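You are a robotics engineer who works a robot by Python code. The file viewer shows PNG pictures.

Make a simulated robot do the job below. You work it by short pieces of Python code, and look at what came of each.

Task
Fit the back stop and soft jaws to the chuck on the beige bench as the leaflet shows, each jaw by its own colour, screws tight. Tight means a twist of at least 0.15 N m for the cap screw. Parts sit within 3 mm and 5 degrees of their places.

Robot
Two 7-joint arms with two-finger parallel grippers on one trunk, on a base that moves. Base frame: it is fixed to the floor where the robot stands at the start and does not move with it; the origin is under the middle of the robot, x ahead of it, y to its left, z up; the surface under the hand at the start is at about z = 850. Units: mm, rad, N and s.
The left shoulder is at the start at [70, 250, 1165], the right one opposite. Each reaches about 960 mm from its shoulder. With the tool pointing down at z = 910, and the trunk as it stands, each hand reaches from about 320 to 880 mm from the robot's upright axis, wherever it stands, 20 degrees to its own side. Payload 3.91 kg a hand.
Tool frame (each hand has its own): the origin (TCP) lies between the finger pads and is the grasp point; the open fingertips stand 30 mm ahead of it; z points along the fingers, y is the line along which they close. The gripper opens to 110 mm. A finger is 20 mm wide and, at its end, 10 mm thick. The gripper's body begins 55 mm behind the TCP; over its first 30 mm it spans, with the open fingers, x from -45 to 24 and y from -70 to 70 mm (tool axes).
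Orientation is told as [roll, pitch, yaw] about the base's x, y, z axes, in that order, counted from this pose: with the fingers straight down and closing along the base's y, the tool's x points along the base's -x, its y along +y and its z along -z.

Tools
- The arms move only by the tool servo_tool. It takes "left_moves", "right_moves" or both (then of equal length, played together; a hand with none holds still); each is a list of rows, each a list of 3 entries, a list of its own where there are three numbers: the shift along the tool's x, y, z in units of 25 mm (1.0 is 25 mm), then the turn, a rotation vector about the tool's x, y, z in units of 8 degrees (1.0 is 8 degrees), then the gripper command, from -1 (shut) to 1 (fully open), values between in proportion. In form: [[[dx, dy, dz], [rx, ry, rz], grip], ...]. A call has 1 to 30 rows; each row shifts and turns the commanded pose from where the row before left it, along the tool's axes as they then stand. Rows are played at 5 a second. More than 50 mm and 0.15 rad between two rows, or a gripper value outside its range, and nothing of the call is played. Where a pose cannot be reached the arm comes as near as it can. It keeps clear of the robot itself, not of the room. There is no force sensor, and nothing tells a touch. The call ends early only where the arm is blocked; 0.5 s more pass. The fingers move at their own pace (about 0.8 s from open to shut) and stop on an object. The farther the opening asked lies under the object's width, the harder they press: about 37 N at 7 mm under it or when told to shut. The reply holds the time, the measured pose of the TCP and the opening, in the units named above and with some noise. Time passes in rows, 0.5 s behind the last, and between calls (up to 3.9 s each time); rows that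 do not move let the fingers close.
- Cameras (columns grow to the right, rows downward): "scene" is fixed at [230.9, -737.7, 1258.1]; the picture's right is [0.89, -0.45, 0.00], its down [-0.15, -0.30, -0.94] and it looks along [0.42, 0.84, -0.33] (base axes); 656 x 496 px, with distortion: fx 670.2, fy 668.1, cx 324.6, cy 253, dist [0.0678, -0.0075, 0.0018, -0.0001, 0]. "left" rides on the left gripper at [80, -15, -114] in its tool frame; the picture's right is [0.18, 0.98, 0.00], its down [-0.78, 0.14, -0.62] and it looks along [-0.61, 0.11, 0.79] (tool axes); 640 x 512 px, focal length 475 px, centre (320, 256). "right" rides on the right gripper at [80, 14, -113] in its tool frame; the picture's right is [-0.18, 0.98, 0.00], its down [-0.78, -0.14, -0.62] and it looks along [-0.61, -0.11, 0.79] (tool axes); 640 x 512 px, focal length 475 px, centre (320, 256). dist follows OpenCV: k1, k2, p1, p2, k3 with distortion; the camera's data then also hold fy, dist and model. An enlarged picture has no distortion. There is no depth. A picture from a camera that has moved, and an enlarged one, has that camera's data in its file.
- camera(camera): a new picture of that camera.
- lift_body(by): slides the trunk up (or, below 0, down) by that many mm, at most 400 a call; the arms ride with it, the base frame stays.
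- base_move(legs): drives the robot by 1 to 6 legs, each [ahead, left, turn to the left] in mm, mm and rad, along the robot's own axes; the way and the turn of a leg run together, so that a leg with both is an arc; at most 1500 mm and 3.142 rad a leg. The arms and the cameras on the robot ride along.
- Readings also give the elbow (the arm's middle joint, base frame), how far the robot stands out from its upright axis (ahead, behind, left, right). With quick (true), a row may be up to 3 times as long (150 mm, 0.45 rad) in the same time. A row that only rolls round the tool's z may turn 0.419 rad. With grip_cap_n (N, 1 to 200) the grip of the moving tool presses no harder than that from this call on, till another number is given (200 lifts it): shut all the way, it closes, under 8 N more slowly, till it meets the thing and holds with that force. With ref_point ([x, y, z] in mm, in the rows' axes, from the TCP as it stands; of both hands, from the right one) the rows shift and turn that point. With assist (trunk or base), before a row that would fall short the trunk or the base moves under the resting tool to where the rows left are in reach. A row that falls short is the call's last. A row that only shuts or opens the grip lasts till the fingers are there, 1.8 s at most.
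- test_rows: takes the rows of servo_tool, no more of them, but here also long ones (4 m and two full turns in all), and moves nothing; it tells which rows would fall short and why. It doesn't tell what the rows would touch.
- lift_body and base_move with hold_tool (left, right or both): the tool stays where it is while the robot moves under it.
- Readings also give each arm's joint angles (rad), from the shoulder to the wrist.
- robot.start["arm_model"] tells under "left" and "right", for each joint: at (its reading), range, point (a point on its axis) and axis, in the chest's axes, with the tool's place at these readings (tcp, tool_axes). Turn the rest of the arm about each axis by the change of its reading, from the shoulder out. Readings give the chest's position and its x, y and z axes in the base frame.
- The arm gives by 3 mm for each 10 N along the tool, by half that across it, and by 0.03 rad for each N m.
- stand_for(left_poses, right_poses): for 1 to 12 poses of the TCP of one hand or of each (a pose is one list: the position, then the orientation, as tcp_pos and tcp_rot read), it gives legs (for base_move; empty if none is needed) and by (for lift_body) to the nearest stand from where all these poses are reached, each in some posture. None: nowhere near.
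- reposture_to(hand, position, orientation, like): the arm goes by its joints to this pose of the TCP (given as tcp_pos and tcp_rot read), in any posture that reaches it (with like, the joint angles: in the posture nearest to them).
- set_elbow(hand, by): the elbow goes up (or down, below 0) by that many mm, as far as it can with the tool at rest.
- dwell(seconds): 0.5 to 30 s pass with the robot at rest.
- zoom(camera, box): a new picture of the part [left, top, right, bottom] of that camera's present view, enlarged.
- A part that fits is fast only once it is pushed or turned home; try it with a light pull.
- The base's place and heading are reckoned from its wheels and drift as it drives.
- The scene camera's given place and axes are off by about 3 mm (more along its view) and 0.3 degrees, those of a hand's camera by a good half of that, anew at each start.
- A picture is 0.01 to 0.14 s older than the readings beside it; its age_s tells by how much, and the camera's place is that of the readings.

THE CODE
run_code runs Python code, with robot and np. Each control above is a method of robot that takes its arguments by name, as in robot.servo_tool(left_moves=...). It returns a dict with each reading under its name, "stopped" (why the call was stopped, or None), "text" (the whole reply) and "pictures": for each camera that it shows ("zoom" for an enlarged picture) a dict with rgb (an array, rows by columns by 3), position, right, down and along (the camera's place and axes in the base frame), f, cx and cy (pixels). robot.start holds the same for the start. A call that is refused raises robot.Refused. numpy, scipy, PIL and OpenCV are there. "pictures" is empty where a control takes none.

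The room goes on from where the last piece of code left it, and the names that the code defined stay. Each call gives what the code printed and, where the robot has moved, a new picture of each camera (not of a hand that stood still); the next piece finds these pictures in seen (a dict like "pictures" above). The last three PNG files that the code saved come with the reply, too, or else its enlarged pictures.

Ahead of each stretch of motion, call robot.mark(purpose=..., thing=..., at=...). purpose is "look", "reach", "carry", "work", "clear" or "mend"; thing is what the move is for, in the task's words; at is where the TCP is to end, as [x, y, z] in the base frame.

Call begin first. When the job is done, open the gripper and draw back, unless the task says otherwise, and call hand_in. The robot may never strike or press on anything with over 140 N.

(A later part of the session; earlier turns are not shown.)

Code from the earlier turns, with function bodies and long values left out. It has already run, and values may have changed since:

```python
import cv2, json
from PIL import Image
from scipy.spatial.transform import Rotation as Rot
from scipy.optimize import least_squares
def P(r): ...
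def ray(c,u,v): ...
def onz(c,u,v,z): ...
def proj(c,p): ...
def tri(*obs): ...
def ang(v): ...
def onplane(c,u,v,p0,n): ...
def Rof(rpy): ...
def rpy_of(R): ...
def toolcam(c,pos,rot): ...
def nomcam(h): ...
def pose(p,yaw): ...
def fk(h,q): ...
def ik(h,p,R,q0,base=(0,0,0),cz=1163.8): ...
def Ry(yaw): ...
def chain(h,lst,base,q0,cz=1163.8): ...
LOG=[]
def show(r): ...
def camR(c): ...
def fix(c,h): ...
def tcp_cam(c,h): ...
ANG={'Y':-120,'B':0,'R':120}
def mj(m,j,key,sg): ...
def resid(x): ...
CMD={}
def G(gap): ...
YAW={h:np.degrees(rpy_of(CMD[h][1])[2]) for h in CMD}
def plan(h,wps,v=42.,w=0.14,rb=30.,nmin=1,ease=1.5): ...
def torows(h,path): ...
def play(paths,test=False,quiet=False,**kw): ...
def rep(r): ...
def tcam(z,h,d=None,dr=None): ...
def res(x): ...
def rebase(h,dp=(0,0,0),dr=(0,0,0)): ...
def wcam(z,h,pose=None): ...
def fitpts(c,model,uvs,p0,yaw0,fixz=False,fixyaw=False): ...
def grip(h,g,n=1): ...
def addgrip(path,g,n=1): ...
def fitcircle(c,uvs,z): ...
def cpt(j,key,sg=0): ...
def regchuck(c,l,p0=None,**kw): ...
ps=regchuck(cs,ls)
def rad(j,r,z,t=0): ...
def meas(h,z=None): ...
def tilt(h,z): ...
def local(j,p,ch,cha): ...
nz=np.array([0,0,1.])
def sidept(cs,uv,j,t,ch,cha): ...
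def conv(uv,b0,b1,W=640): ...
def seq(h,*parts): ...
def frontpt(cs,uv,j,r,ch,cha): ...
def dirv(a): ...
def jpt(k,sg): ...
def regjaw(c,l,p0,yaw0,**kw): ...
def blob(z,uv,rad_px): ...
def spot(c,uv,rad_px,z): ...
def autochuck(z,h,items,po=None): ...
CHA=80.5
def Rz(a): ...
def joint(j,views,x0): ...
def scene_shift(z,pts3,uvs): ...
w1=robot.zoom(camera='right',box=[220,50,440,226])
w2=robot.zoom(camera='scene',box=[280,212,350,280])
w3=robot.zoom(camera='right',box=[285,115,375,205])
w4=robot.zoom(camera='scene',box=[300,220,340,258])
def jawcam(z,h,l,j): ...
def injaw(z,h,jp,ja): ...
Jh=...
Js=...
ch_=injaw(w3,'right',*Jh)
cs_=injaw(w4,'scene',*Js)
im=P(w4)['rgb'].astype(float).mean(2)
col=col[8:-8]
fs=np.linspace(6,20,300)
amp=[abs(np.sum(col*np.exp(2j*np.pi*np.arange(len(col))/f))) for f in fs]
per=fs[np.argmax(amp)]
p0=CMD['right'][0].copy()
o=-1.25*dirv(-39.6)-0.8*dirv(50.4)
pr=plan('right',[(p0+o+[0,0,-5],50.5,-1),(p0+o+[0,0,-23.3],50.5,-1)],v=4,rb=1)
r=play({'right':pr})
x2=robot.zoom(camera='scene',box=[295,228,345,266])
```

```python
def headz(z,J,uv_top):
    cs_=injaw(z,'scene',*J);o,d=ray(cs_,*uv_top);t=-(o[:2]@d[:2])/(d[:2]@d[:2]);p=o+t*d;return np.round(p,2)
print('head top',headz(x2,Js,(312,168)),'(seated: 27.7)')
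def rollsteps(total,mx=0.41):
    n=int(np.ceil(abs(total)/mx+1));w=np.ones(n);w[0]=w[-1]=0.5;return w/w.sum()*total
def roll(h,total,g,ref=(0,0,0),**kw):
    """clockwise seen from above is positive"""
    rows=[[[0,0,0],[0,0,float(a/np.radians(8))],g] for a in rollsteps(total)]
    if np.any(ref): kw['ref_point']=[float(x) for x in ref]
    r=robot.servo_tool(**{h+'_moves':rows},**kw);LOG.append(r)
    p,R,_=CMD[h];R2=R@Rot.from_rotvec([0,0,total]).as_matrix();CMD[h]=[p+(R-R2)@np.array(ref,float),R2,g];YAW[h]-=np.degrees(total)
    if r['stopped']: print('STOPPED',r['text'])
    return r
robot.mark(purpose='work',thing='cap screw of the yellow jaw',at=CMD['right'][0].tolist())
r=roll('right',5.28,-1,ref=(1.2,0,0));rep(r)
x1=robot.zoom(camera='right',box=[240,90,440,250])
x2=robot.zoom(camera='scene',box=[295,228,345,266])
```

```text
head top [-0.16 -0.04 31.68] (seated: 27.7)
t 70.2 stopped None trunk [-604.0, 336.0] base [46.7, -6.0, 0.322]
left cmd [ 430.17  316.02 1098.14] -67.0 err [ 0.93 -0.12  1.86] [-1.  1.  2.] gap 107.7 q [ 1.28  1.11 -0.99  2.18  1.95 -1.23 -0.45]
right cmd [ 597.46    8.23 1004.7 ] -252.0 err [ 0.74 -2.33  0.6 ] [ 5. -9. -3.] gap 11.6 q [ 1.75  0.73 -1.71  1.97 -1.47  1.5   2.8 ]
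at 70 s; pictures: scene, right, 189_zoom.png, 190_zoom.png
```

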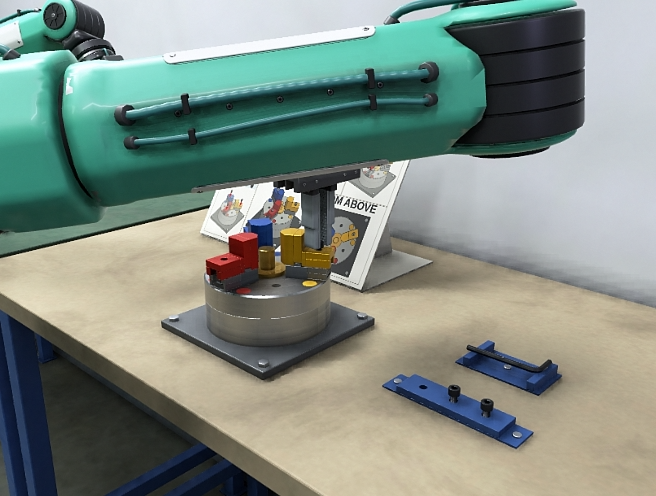

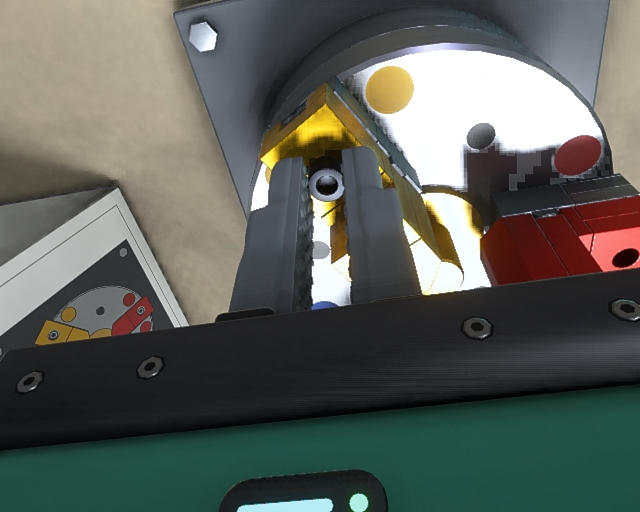

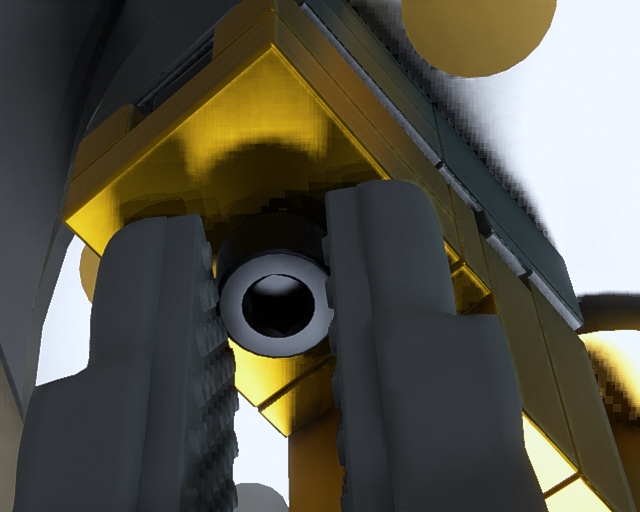

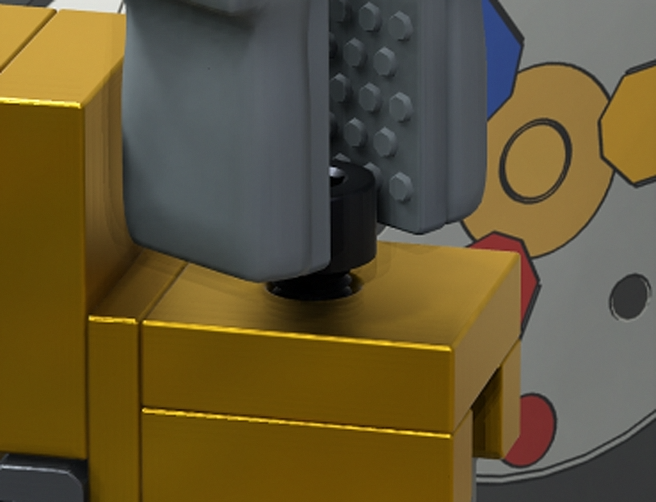

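```python
def regrip_path(h,axis,zg,yaw_new,gap=18.,lift=21.):
    p,R,_=CMD[h];y0=YAW[h];g=G(gap);top=np.array([axis[0],axis[1],p[2]+lift]);out=[(p.copy(),R.copy(),g,y0)]
    out+=[(p+(top-p)*f,Ry(y0+dy),g,y0+dy) for f,dy in((0.45,4),(1,12))]
    ya,yb=y0+12,yaw_new-12;n=int(np.ceil((yb-ya)/23.5))
    out+=[(top.copy(),Ry(y),g,y) for y in np.linspace(ya,yb,n+1)[1:]]
    end=np.array([axis[0],axis[1],zg])
    out+=[(top+(end-top)*f,Ry(yaw_new-dy),g,yaw_new-dy) for f,dy in((0.15,4),(0.65,0),(1,0))]
    return out
AX=(CMD['right'][0]+CMD['right'][1]@np.array([1.2,0,0]))[:2];print(AX)
robot.mark(purpose='work',thing='cap screw of the yellow jaw',at=[AX[0],AX[1],1005.4])
r=play({'right':regrip_path('right',AX,1005.4,-9.5)})
x1=robot.zoom(camera='right',box=[270,125,380,213])
x2=robot.zoom(camera='scene',box=[295,228,345,266])
```

```text
[597.83   7.09]
t 74.1 stopped None trunk [-604.0, 336.0] base [46.7, -6.0, 0.322]
left cmd [ 430.17  316.02 1098.14] -67.0 err [ 0.83 -0.12  1.86] [-1.  1.  2.] gap 107.7 q [ 1.28  1.11 -0.99  2.18  1.95 -1.23 -0.45]
right cmd [ 597.83    7.09 1005.4 ] -9.5 err [-0.93 -1.69 -0.4 ] [ 1. -6.  2.] gap 18.6 q [ 1.64  0.74 -1.57  1.97 -1.52  1.59 -1.43]
at 74 s; pictures: scene, right, 193_zoom.png, 194_zoom.png
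```

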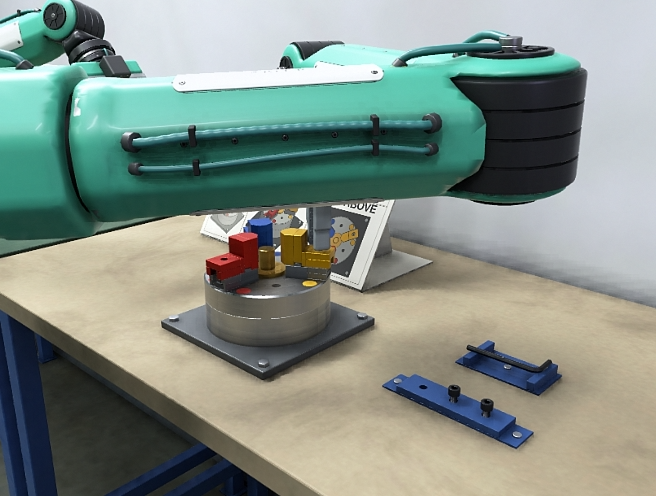

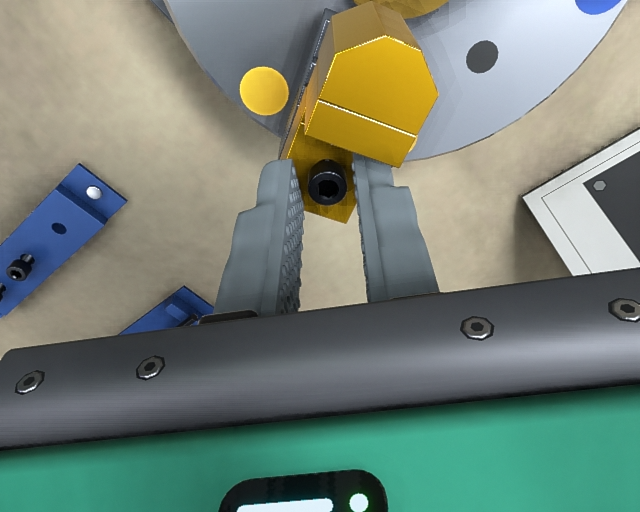

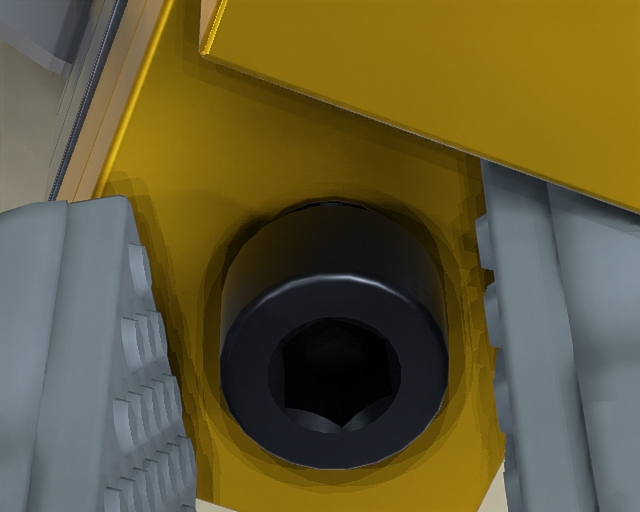

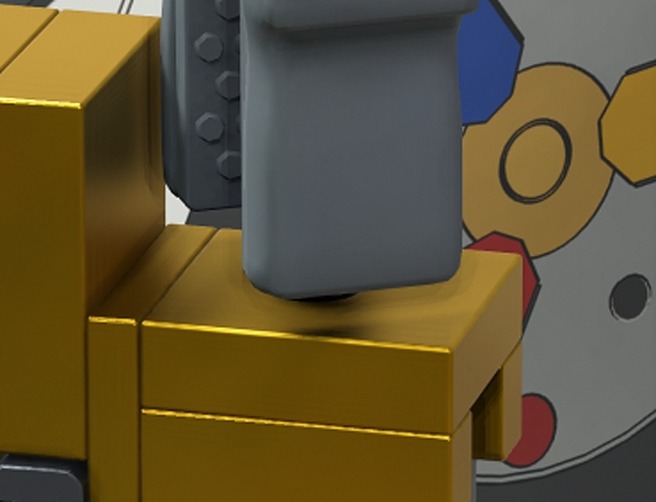

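```python
def head_in_tool(z,uv,zt=23.8,rp=108):
    c1=tcam(z,'right');pp=np.array([onplane(c1,*q,np.array([0,0,zt]),nz) for q in blob(z,uv,rp)])[:,:2]
    s=least_squares(lambda x:np.linalg.norm(pp-x[:2],axis=1)-x[2],[0,0,6.2],loss='cauchy',f_scale=0.1);return s.x
print(head_in_tool(x1,(335,372)),onplane(tcam(x1,'right'),335,372,np.array([0,0,23.8]),nz))
def close_roll(h,total,ref=(0,0,0)):
    rows=[[[0,0,0],[0,0,0],G(11)],[[0,0,0],[0,0,0],-1]]+[[[0,0,0],[0,0,float(a/np.radians(8))],-1] for a in rollsteps(total)]
    kw={'ref_point':[float(x) for x in ref]} if np.any(ref) else {}
    r=robot.servo_tool(**{h+'_moves':rows},**kw);LOG.append(r)
    p,R,_=CMD[h];R2=R@Rot.from_rotvec([0,0,total]).as_matrix();CMD[h]=[p+(R-R2)@np.array(ref,float),R2,-1];YAW[h]-=np.degrees(total)
    if r['stopped']: print('STOPPED',r['text'])
    return r
r=close_roll('right',np.radians(240));rep(r)
y1=robot.zoom(camera='right',box=[270,125,380,213])
y2=robot.zoom(camera='scene',box=[295,228,345,266])
```

```text
[-0.3  -0.12  6.29] [-0.19 -0.02 23.8 ]
t 77.7 stopped None trunk [-604.0, 336.0] base [46.7, -6.0, 0.322]
left cmd [ 430.17  316.02 1098.14] -67.0 err [ 0.93 -0.22  1.66] [1. 2. 2.] gap 107.7 q [ 1.27  1.12 -1.    2.18  1.95 -1.23 -0.45]
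right cmd [ 597.83    7.09 1005.4 ] -249.5 err [ 0.47 -1.99 -0.3 ] [-3. -7. -1.] gap 11.7 q [ 1.7   0.74 -1.66  1.97 -1.49  1.53  2.75]
at 78 s; pictures: scene, right, 197_zoom.png, 198_zoom.png
```

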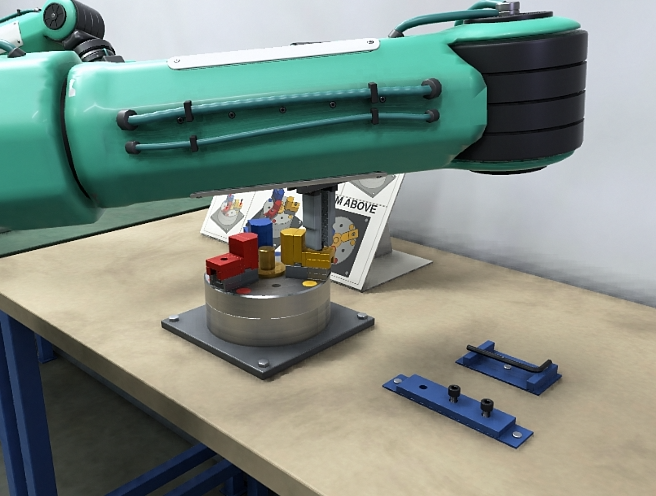

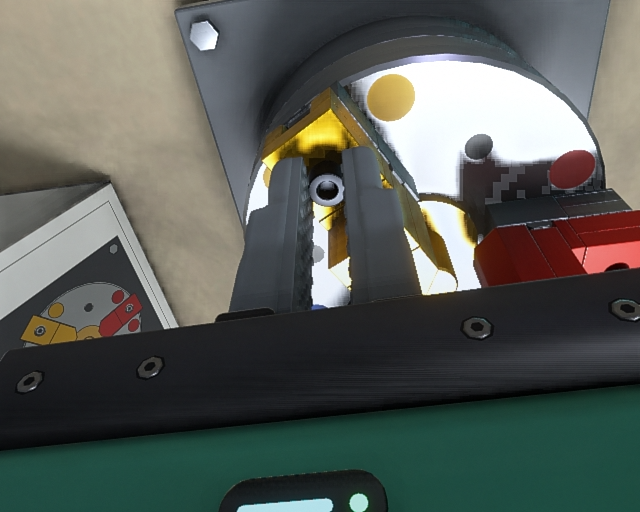

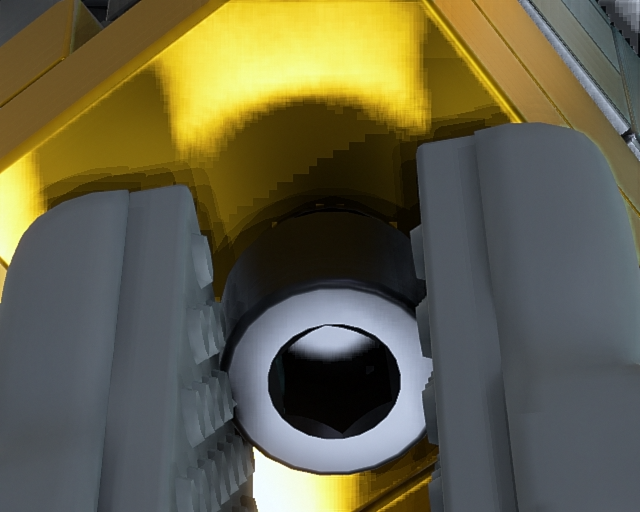

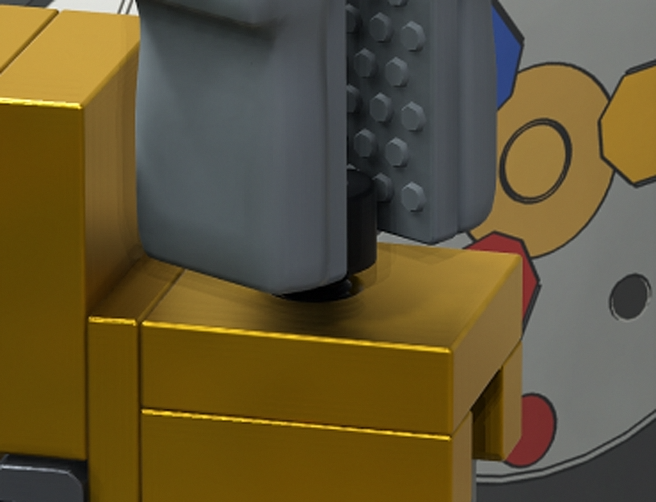

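```python
for zg in(1004.6,1003.8):
    r=play({'right':regrip_path('right',AX,zg,-9.5,gap=17.5)},quiet=True)
    if r['stopped']: break
    ya_=robot.zoom(camera='right',box=[270,125,380,213]);print(head_in_tool(ya_,(335,372)),r['right_tcp_pos'])
    r=close_roll('right',np.radians(243));rep(r)
    if r['stopped']: break
y1=robot.zoom(camera='right',box=[270,125,380,213])
y2=robot.zoom(camera='scene',box=[295,228,345,266])
```

```text
[1.22 0.12 6.19] [598.0, 6.2, 1003.9]
t 84.9 stopped None trunk [-604.0, 336.0] base [46.7, -6.0, 0.322]
left cmd [ 430.17  316.02 1098.14] -67.0 err [ 1.03 -0.12  1.86] [1. 2. 1.] gap 107.7 q [ 1.28  1.11 -1.    2.18  1.95 -1.23 -0.45]
right cmd [ 597.83    7.09 1004.6 ] -252.5 err [ 0.47 -2.09 -0.1 ] [-1. -9.  5.] gap 10.3 q [ 1.66  0.74 -1.61  1.97 -1.51  1.57  2.81]
[-0.3  -0.17  6.3 ] [597.8, 7.2, 1003.9]
t 92.4 stopped None trunk [-604.0, 336.0] base [46.7, -6.0, 0.322]
left cmd [ 430.17  316.02 1098.14] -67.0 err [ 1.13 -0.22  1.66] [0. 2. 3.] gap 107.7 q [ 1.27  1.11 -0.99  2.18  1.95 -1.23 -0.45]
right cmd [ 597.83    7.09 1003.8 ] -252.5 err [ 1.07 -1.79 -2.2 ] [ 3. -5.  3.] gap 11.5 q [ 1.6   0.74 -1.54  1.97 -1.54  1.61  2.81]
at 92 s; pictures: scene, 204_zoom.png, 206_zoom.png, 207_zoom.png
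```

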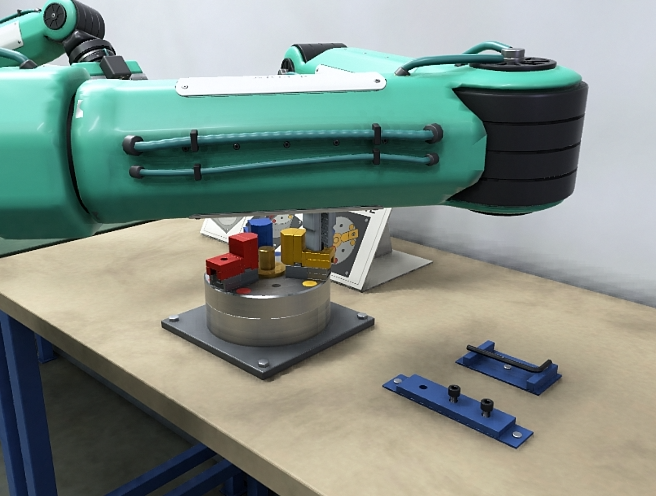

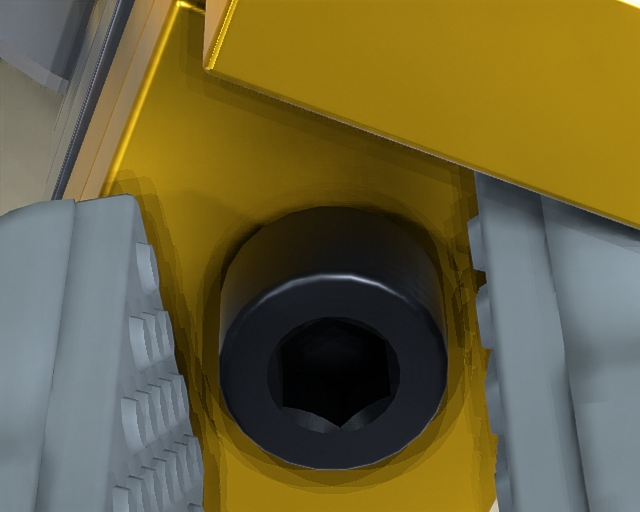

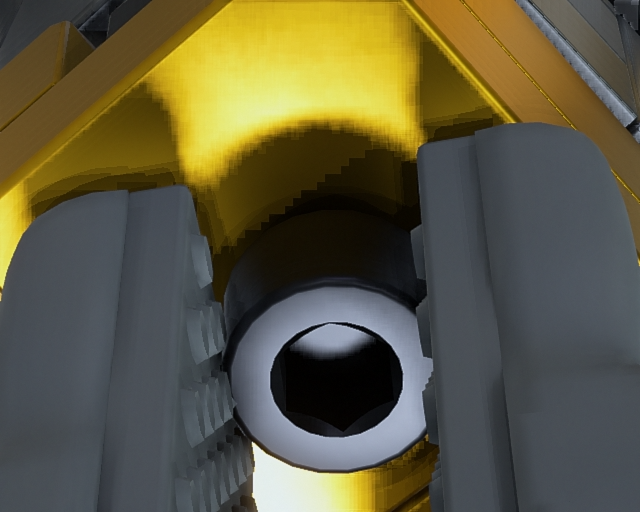

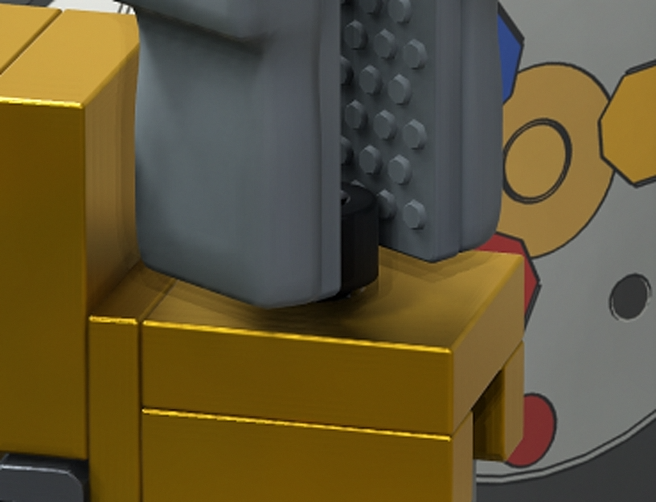

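```python
r=play({'right':regrip_path('right',AX,1003.1,-9.5,gap=17.5)},quiet=True)
ya_=robot.zoom(camera='right',box=[295,160,365,216])
r=close_roll('right',np.radians(205));rep(r)
y1=robot.zoom(camera='right',box=[295,160,365,216])
y2=robot.zoom(camera='scene',box=[295,228,345,266])
```

```text
t 99.5 stopped None trunk [-604.0, 336.0] base [46.7, -6.0, 0.322]
left cmd [ 430.17  316.02 1098.14] -67.0 err [ 0.73 -0.32  1.46] [3. 2. 3.] gap 107.7 q [ 1.26  1.11 -0.99  2.18  1.94 -1.23 -0.45]
right cmd [ 597.83    7.09 1003.1 ] -214.5 err [ 1.07 -3.29 -1.  ] [  5. -10.   2.] gap 11.4 q [ 1.56  0.74 -1.49  1.97 -1.57  1.63  2.15]
at 100 s; pictures: scene, right, 210_zoom.png, 212_zoom.png, 213_zoom.png
```

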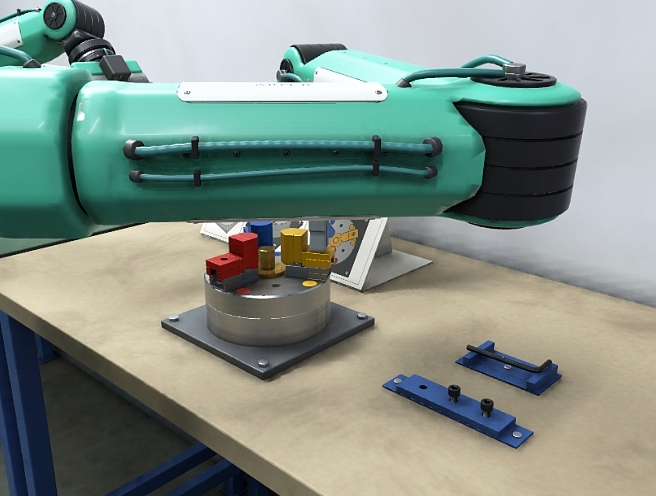

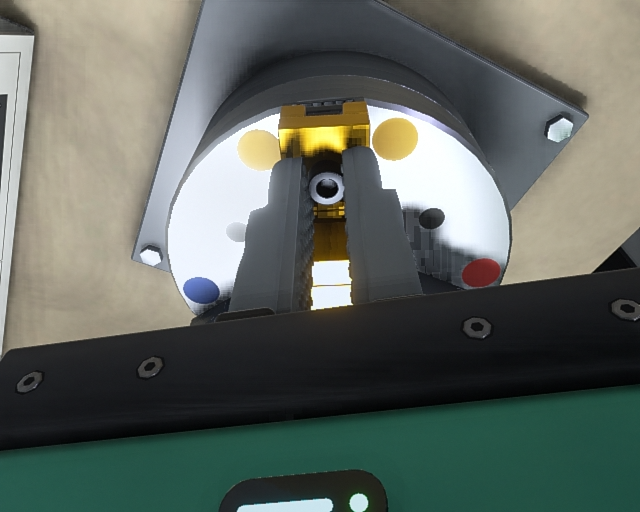

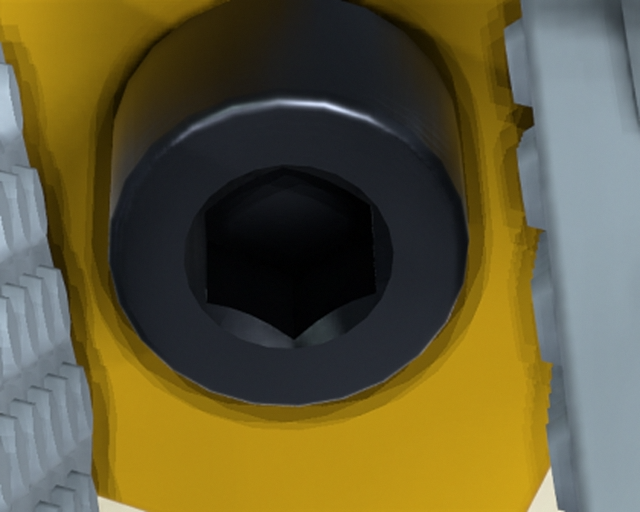

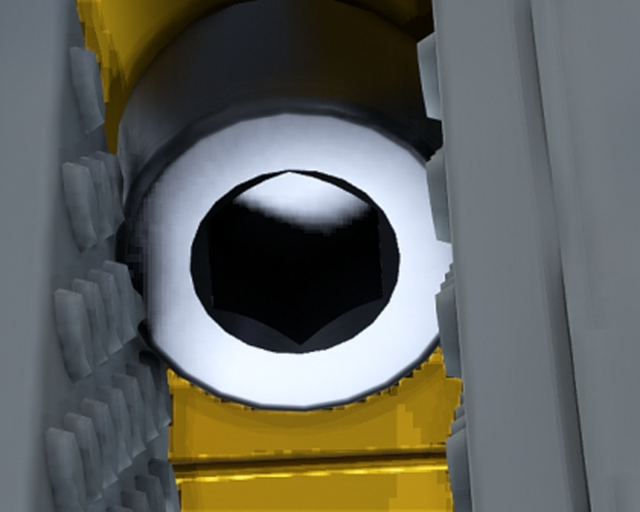

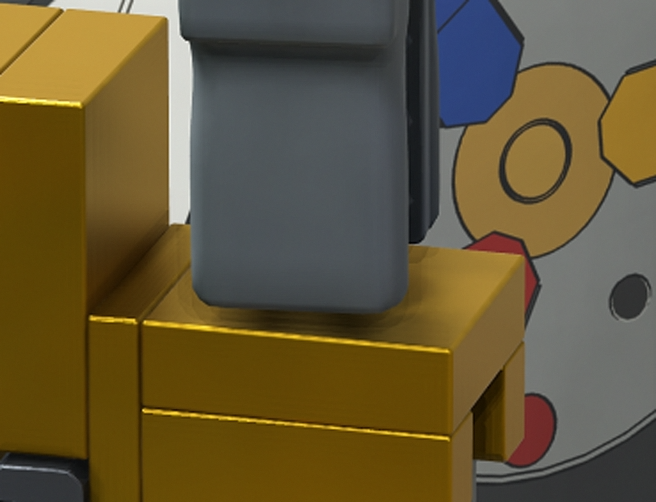

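```python
r=roll('right',np.radians(40),-1);rep(r)
y1=robot.zoom(camera='right',box=[295,160,365,216])
y2=robot.zoom(camera='scene',box=[295,240,345,285])
```

```text
t 100.5 stopped None trunk [-604.0, 336.0] base [46.7, -6.0, 0.322]
left cmd [ 430.17  316.02 1098.14] -67.0 err [ 0.93 -0.32  1.86] [3. 2. 3.] gap 107.7 q [ 1.26  1.11 -0.99  2.18  1.94 -1.23 -0.45]
right cmd [ 597.83    7.09 1003.1 ] -254.5 err [ 1.27 -2.79 -1.  ] [-2. -7.  3.] gap 11.4 q [ 1.55  0.74 -1.48  1.97 -1.57  1.64  2.84]
at 100 s; pictures: scene, right, 216_zoom.png, 217_zoom.png
```

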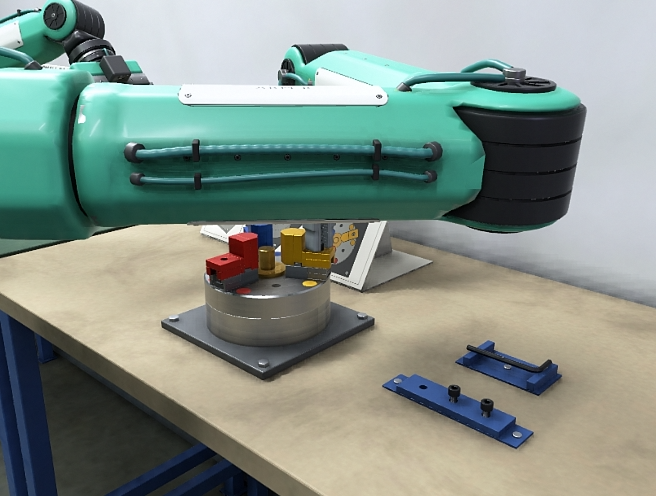

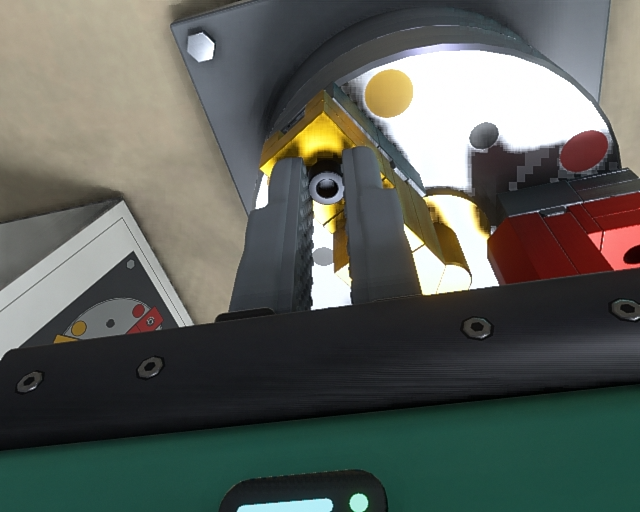

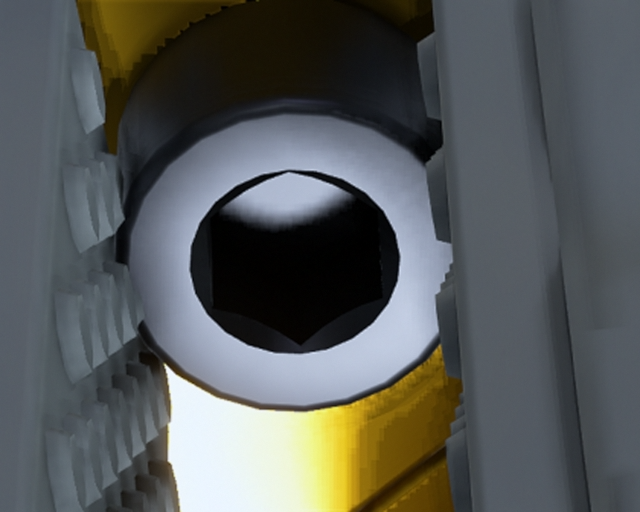

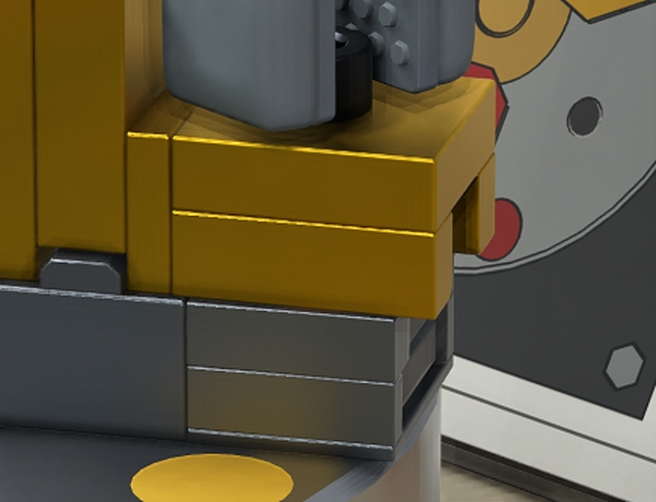

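```python
r=play({'right':regrip_path('right',AX,1002.8,-9.5,gap=17.5)},quiet=True)
ya_=robot.zoom(camera='right',box=[295,160,365,216])
r=close_roll('right',np.radians(205));rep(r)
y1=robot.zoom(camera='right',box=[295,160,365,216])
y2=robot.zoom(camera='scene',box=[295,240,345,285])
```

```text
t 107.5 stopped None trunk [-604.0, 336.0] base [46.7, -6.1, 0.322]
left cmd [ 430.17  316.02 1098.14] -67.0 err [ 1.13 -0.42  1.76] [1. 2. 2.] gap 107.7 q [ 1.28  1.12 -1.    2.18  1.95 -1.22 -0.45]
right cmd [ 597.83    7.09 1002.8 ] -214.5 err [ 1.47 -2.09  0.8 ] [-0. -7. -0.] gap 10.7 q [ 1.51  0.74 -1.44  1.97 -1.58  1.68  2.15]
at 107 s; pictures: scene, right, 220_zoom.png, 222_zoom.png, 223_zoom.png
```

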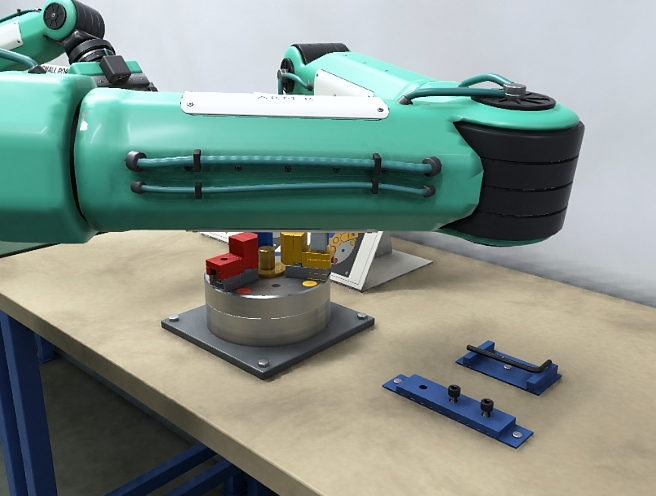

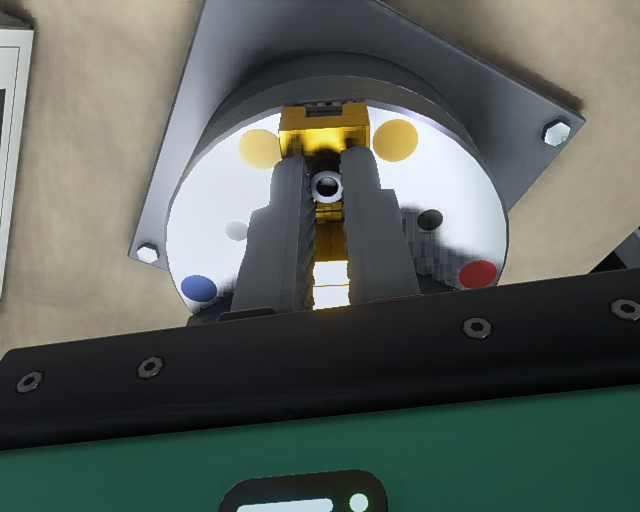

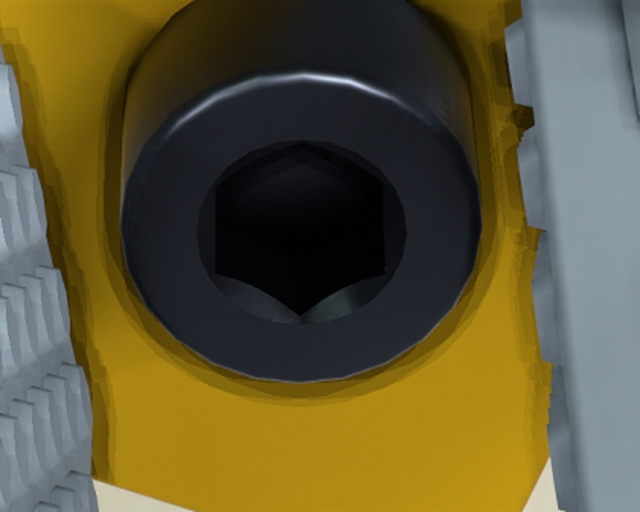

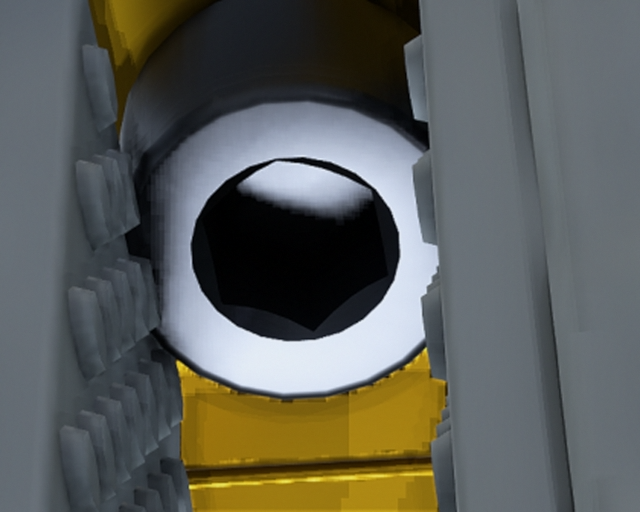

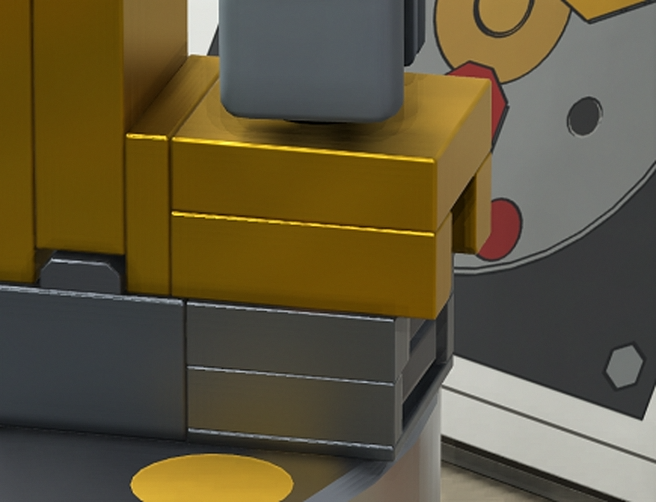

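```python
r=roll('right',np.radians(35),-1);rep(r)
y1=robot.zoom(camera='right',box=[295,160,365,216])
y2=robot.zoom(camera='scene',box=[295,240,345,285])
```

```text
t 108.5 stopped None trunk [-604.0, 336.0] base [46.7, -6.0, 0.322]
left cmd [ 430.17  316.02 1098.14] -67.0 err [ 1.03 -0.22  1.96] [1. 2. 2.] gap 107.7 q [ 1.28  1.11 -1.    2.18  1.96 -1.23 -0.45]
right cmd [ 597.83    7.09 1002.8 ] -249.5 err [ 1.17 -2.19  0.8 ] [ 2. -5.  0.] gap 10.7 q [ 1.53  0.74 -1.44  1.97 -1.57  1.67  2.76]
at 108 s; pictures: scene, right, 226_zoom.png, 227_zoom.png
```

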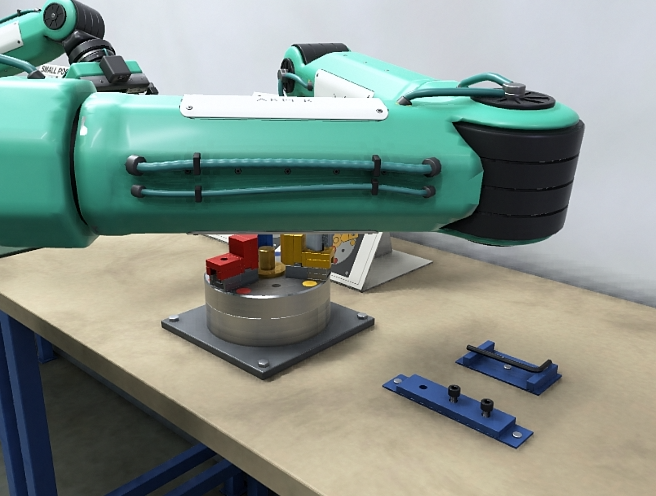

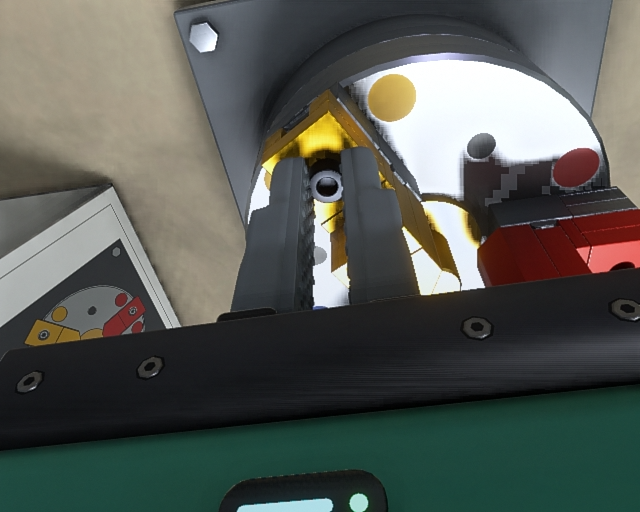

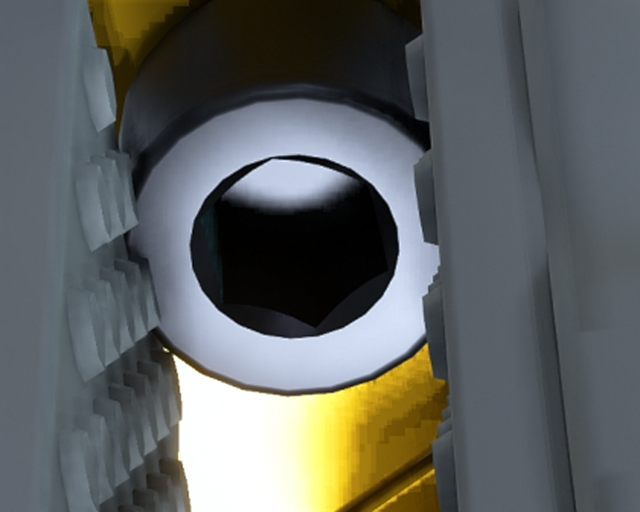

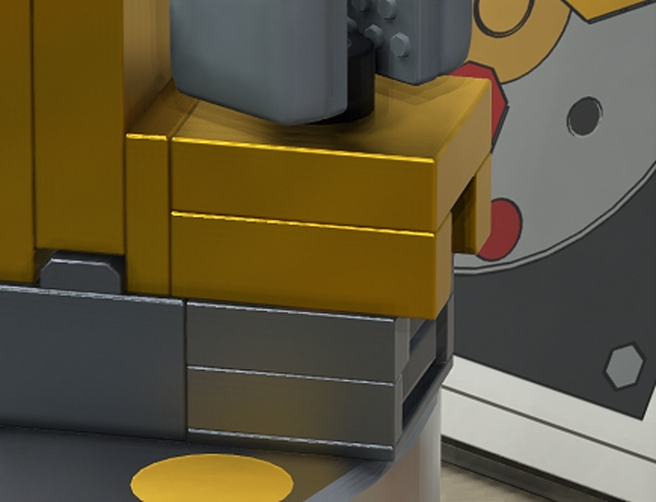

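```python
def stack(zs,name):
    ims=[P(z)['rgb'] for z in zs];ims=[cv2.resize(np.clip(255*(i/255.)**0.6,0,255).astype(np.uint8),(400,320)) for i in ims]
    while len(ims)%3: ims.append(np.zeros_like(ims[0]))
    Image.fromarray(np.vstack([np.hstack(ims[i:i+3]) for i in range(0,len(ims),3)])).save(name)
BX=[295,160,365,216]
r=play({'right':regrip_path('right',AX,1002.6,-9.5,gap=17.5)},quiet=True)
zs=[robot.zoom(camera='right',box=BX)]
r=close_roll('right',np.radians(100));rep(r);zs.append(robot.zoom(camera='right',box=BX))
r=roll('right',np.radians(100),-1);rep(r);zs.append(robot.zoom(camera='right',box=BX))
stack(zs,'steps.png')
Image.fromarray(P(robot.zoom(camera='scene',box=[295,240,345,285]))['rgb']).save('sc.png')
```

```text
t 114.8 stopped None trunk [-604.0, 336.0] base [46.7, -6.0, 0.322]
left cmd [ 430.17  316.02 1098.14] -67.0 err [ 0.83 -0.32  1.86] [2. 3. 2.] gap 107.7 q [ 1.28  1.12 -1.    2.18  1.95 -1.22 -0.45]
right cmd [ 597.83    7.09 1002.6 ] -109.5 err [ 0.97 -1.29  0.5 ] [ 2. -7. -1.] gap 11.8 q [ 1.48  0.73 -1.4   1.97 -1.6   1.7   0.31]
t 116.3 stopped None trunk [-604.0, 336.0] base [46.7, -6.0, 0.322]
left cmd [ 430.17  316.02 1098.14] -67.0 err [ 0.53 -0.02  1.86] [0. 0. 3.] gap 107.7 q [ 1.28  1.12 -1.    2.18  1.95 -1.23 -0.45]
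right cmd [ 597.83    7.09 1002.6 ] -209.5 err [-0.43 -0.09 -0.2 ] [ 3. -1.  8.] gap 10.8 q [ 1.47  0.73 -1.37  1.96 -1.6   1.71  2.05]
at 116 s; pictures: scene, right, steps.png, sc.png
```

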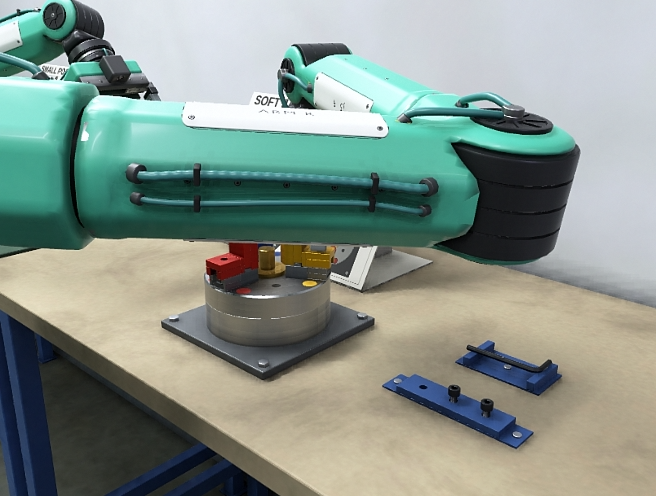

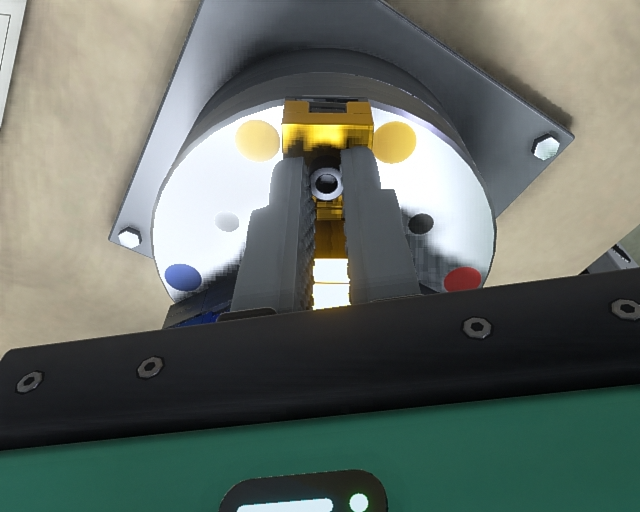

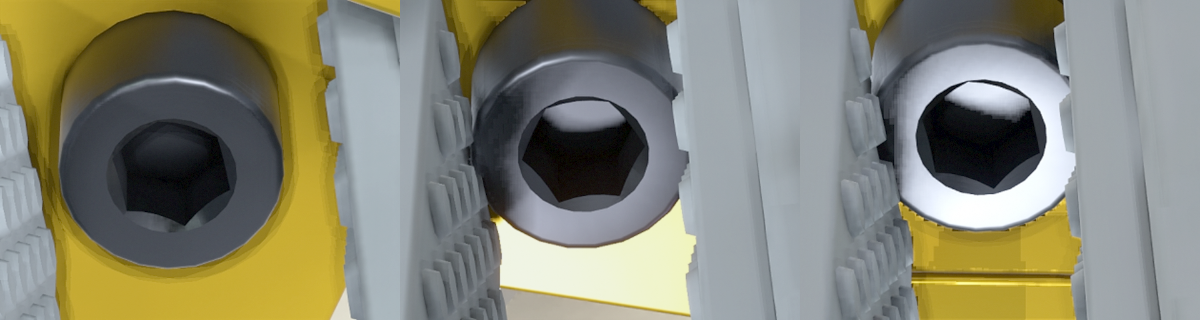

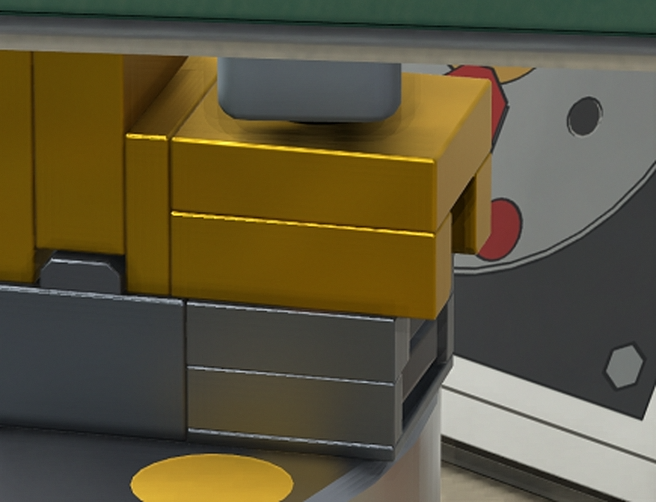

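```python
def hexangle(z,uv0=None,show=False):
    """socket centre in the tool frame and the hexagon's angle, from the top face"""
    c1=tcam(z,'right');im=P(z)['rgb']
    n=321;ax=np.linspace(-8,8,n);X,Yy=np.meshgrid(ax,ax,indexing='ij')
    q=proj(c1,np.c_[X.ravel()*-1,Yy.ravel(),np.full(n*n,24.2)]).astype(np.float32)
    return cv2.remap(im,q[:,0].reshape(n,n),q[:,1].reshape(n,n),cv2.INTER_LINEAR)
r=roll('right',np.radians(25),-1);rep(r);zs.append(robot.zoom(camera='right',box=BX))
def flat(zs,name):
    ims=[np.clip(255*(hexangle(z)/255.)**0.55,0,255).astype(np.uint8) for z in zs]
    Image.fromarray(np.hstack(ims)).save(name)
flat(zs,'steps.png')
```

```text
t 117.3 stopped None trunk [-604.0, 336.0] base [46.7, -6.0, 0.322]
left cmd [ 430.17  316.02 1098.14] -67.0 err [ 0.93 -0.12  1.66] [-1.  1.  2.] gap 107.7 q [ 1.28  1.12 -1.    2.18  1.95 -1.23 -0.45]
right cmd [ 597.83    7.09 1002.6 ] -234.5 err [-0.23  0.11 -0.2 ] [ 0. -4.  7.] gap 10.9 q [ 1.47  0.73 -1.38  1.96 -1.6   1.71  2.49]
at 117 s; pictures: scene, right, steps.png
```

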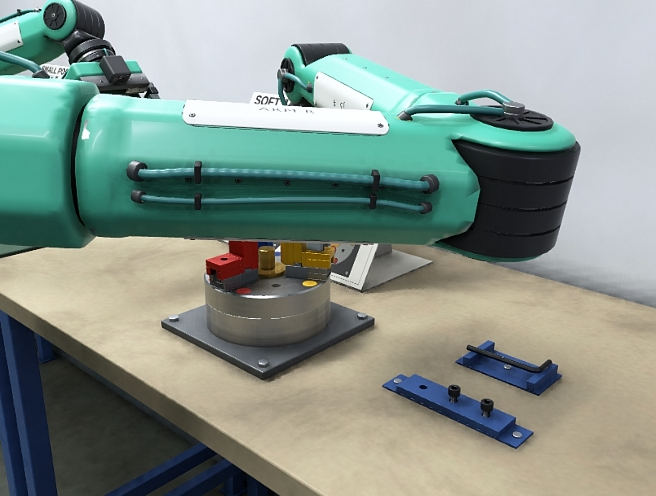

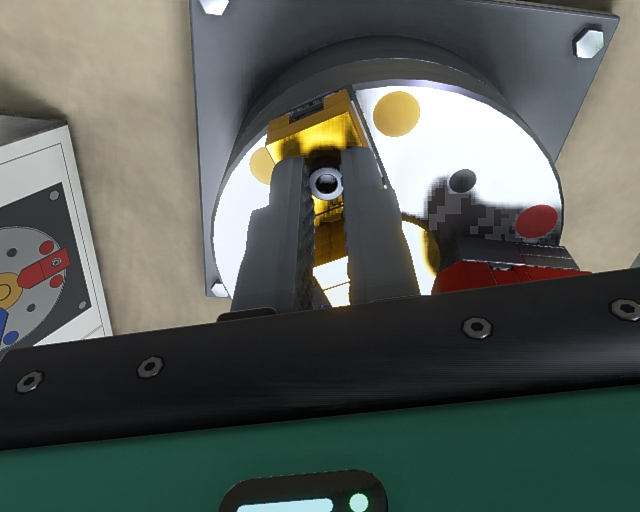

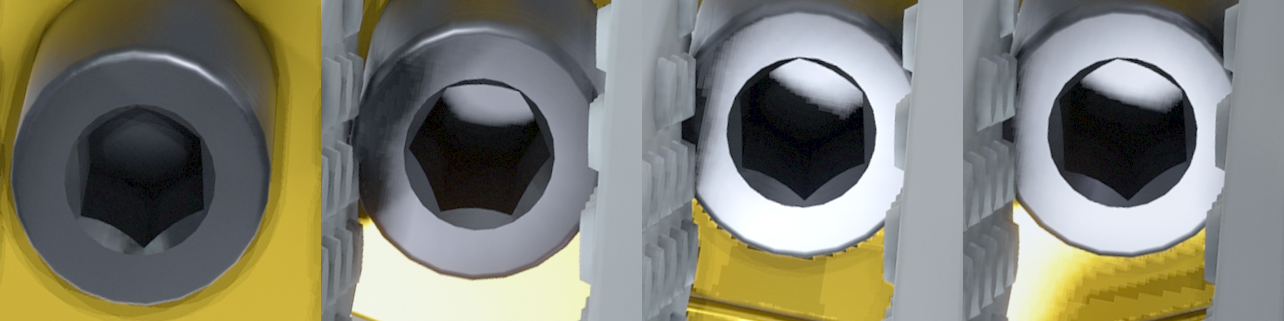

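```python
def yawerr(h):
    c=robot.camera(camera=h)['pictures'][h]
    return c,[round(1000*Rot.from_matrix(R@CMD[h][1].T).as_rotvec()[2],1) for R in(Rof(LOG[-1][h+'_tcp_rot']),tcp_cam(c,h)[1])]
def dots_yaw(c,items):
    import io,contextlib
    with contextlib.redirect_stdout(io.StringIO()):
        (ch,cha,e),l=autochuck(c,'right',items,po=(CMD['right'][0],CMD['right'][1]))
    return ch.round(2),round(cha,3),e
WB=[200,60,600,260]
it=[('Y','dot',-1),('Y','dark',-1),('R','dot',1)]
cA,e=yawerr('right');print('now',e);zA=robot.zoom(camera='right',box=WB)
r=roll('right',np.radians(20),-1);rep(r);zs=zs[-1:]+[robot.zoom(camera='right',box=BX)]
cB,e=yawerr('right');print('turned',e);zB=robot.zoom(camera='right',box=WB)
r=play({'right':grip('right',G(17.5))});zs.append(robot.zoom(camera='right',box=BX))
cC,e=yawerr('right');print('open',e);zC=robot.zoom(camera='right',box=WB)
flat(zs,'steps.png')
Image.fromarray(np.vstack([P(zB)['rgb'],P(zC)['rgb']])).save('bc.png')
```

```text
now [np.float64(6.6), np.float64(1.5)]
t 118.0 stopped None trunk [-604.0, 336.0] base [46.7, -6.0, 0.322]
left cmd [ 430.17  316.02 1098.14] -67.0 err [ 0.83 -0.02  1.76] [-1.  1.  2.] gap 107.7 q [ 1.28  1.12 -1.    2.18  1.95 -1.23 -0.45]
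right cmd [ 597.83    7.09 1002.6 ] -254.5 err [-0.13  0.41 -0.1 ] [ 1. -7.  7.] gap 11.7 q [ 1.46  0.73 -1.37  1.97 -1.61  1.72  2.84]
turned [np.float64(6.7), np.float64(3.6)]
t 118.9 stopped None trunk [-604.0, 336.0] base [46.7, -6.0, 0.322]
left cmd [ 430.17  316.02 1098.14] -67.0 err [ 0.83 -0.02  1.86] [-1.  1.  2.] gap 107.7 q [ 1.28  1.12 -1.    2.18  1.95 -1.23 -0.45]
right cmd [ 597.83    7.09 1002.6 ] -254.5 err [-0.23 -0.39 -0.1 ] [-0. -6.  2.] gap 17.6 q [ 1.46  0.73 -1.38  1.97 -1.61  1.72  2.84]
open [np.float64(1.7), np.float64(3.3)]
at 119 s; pictures: scene, right, steps.png, bc.png
```

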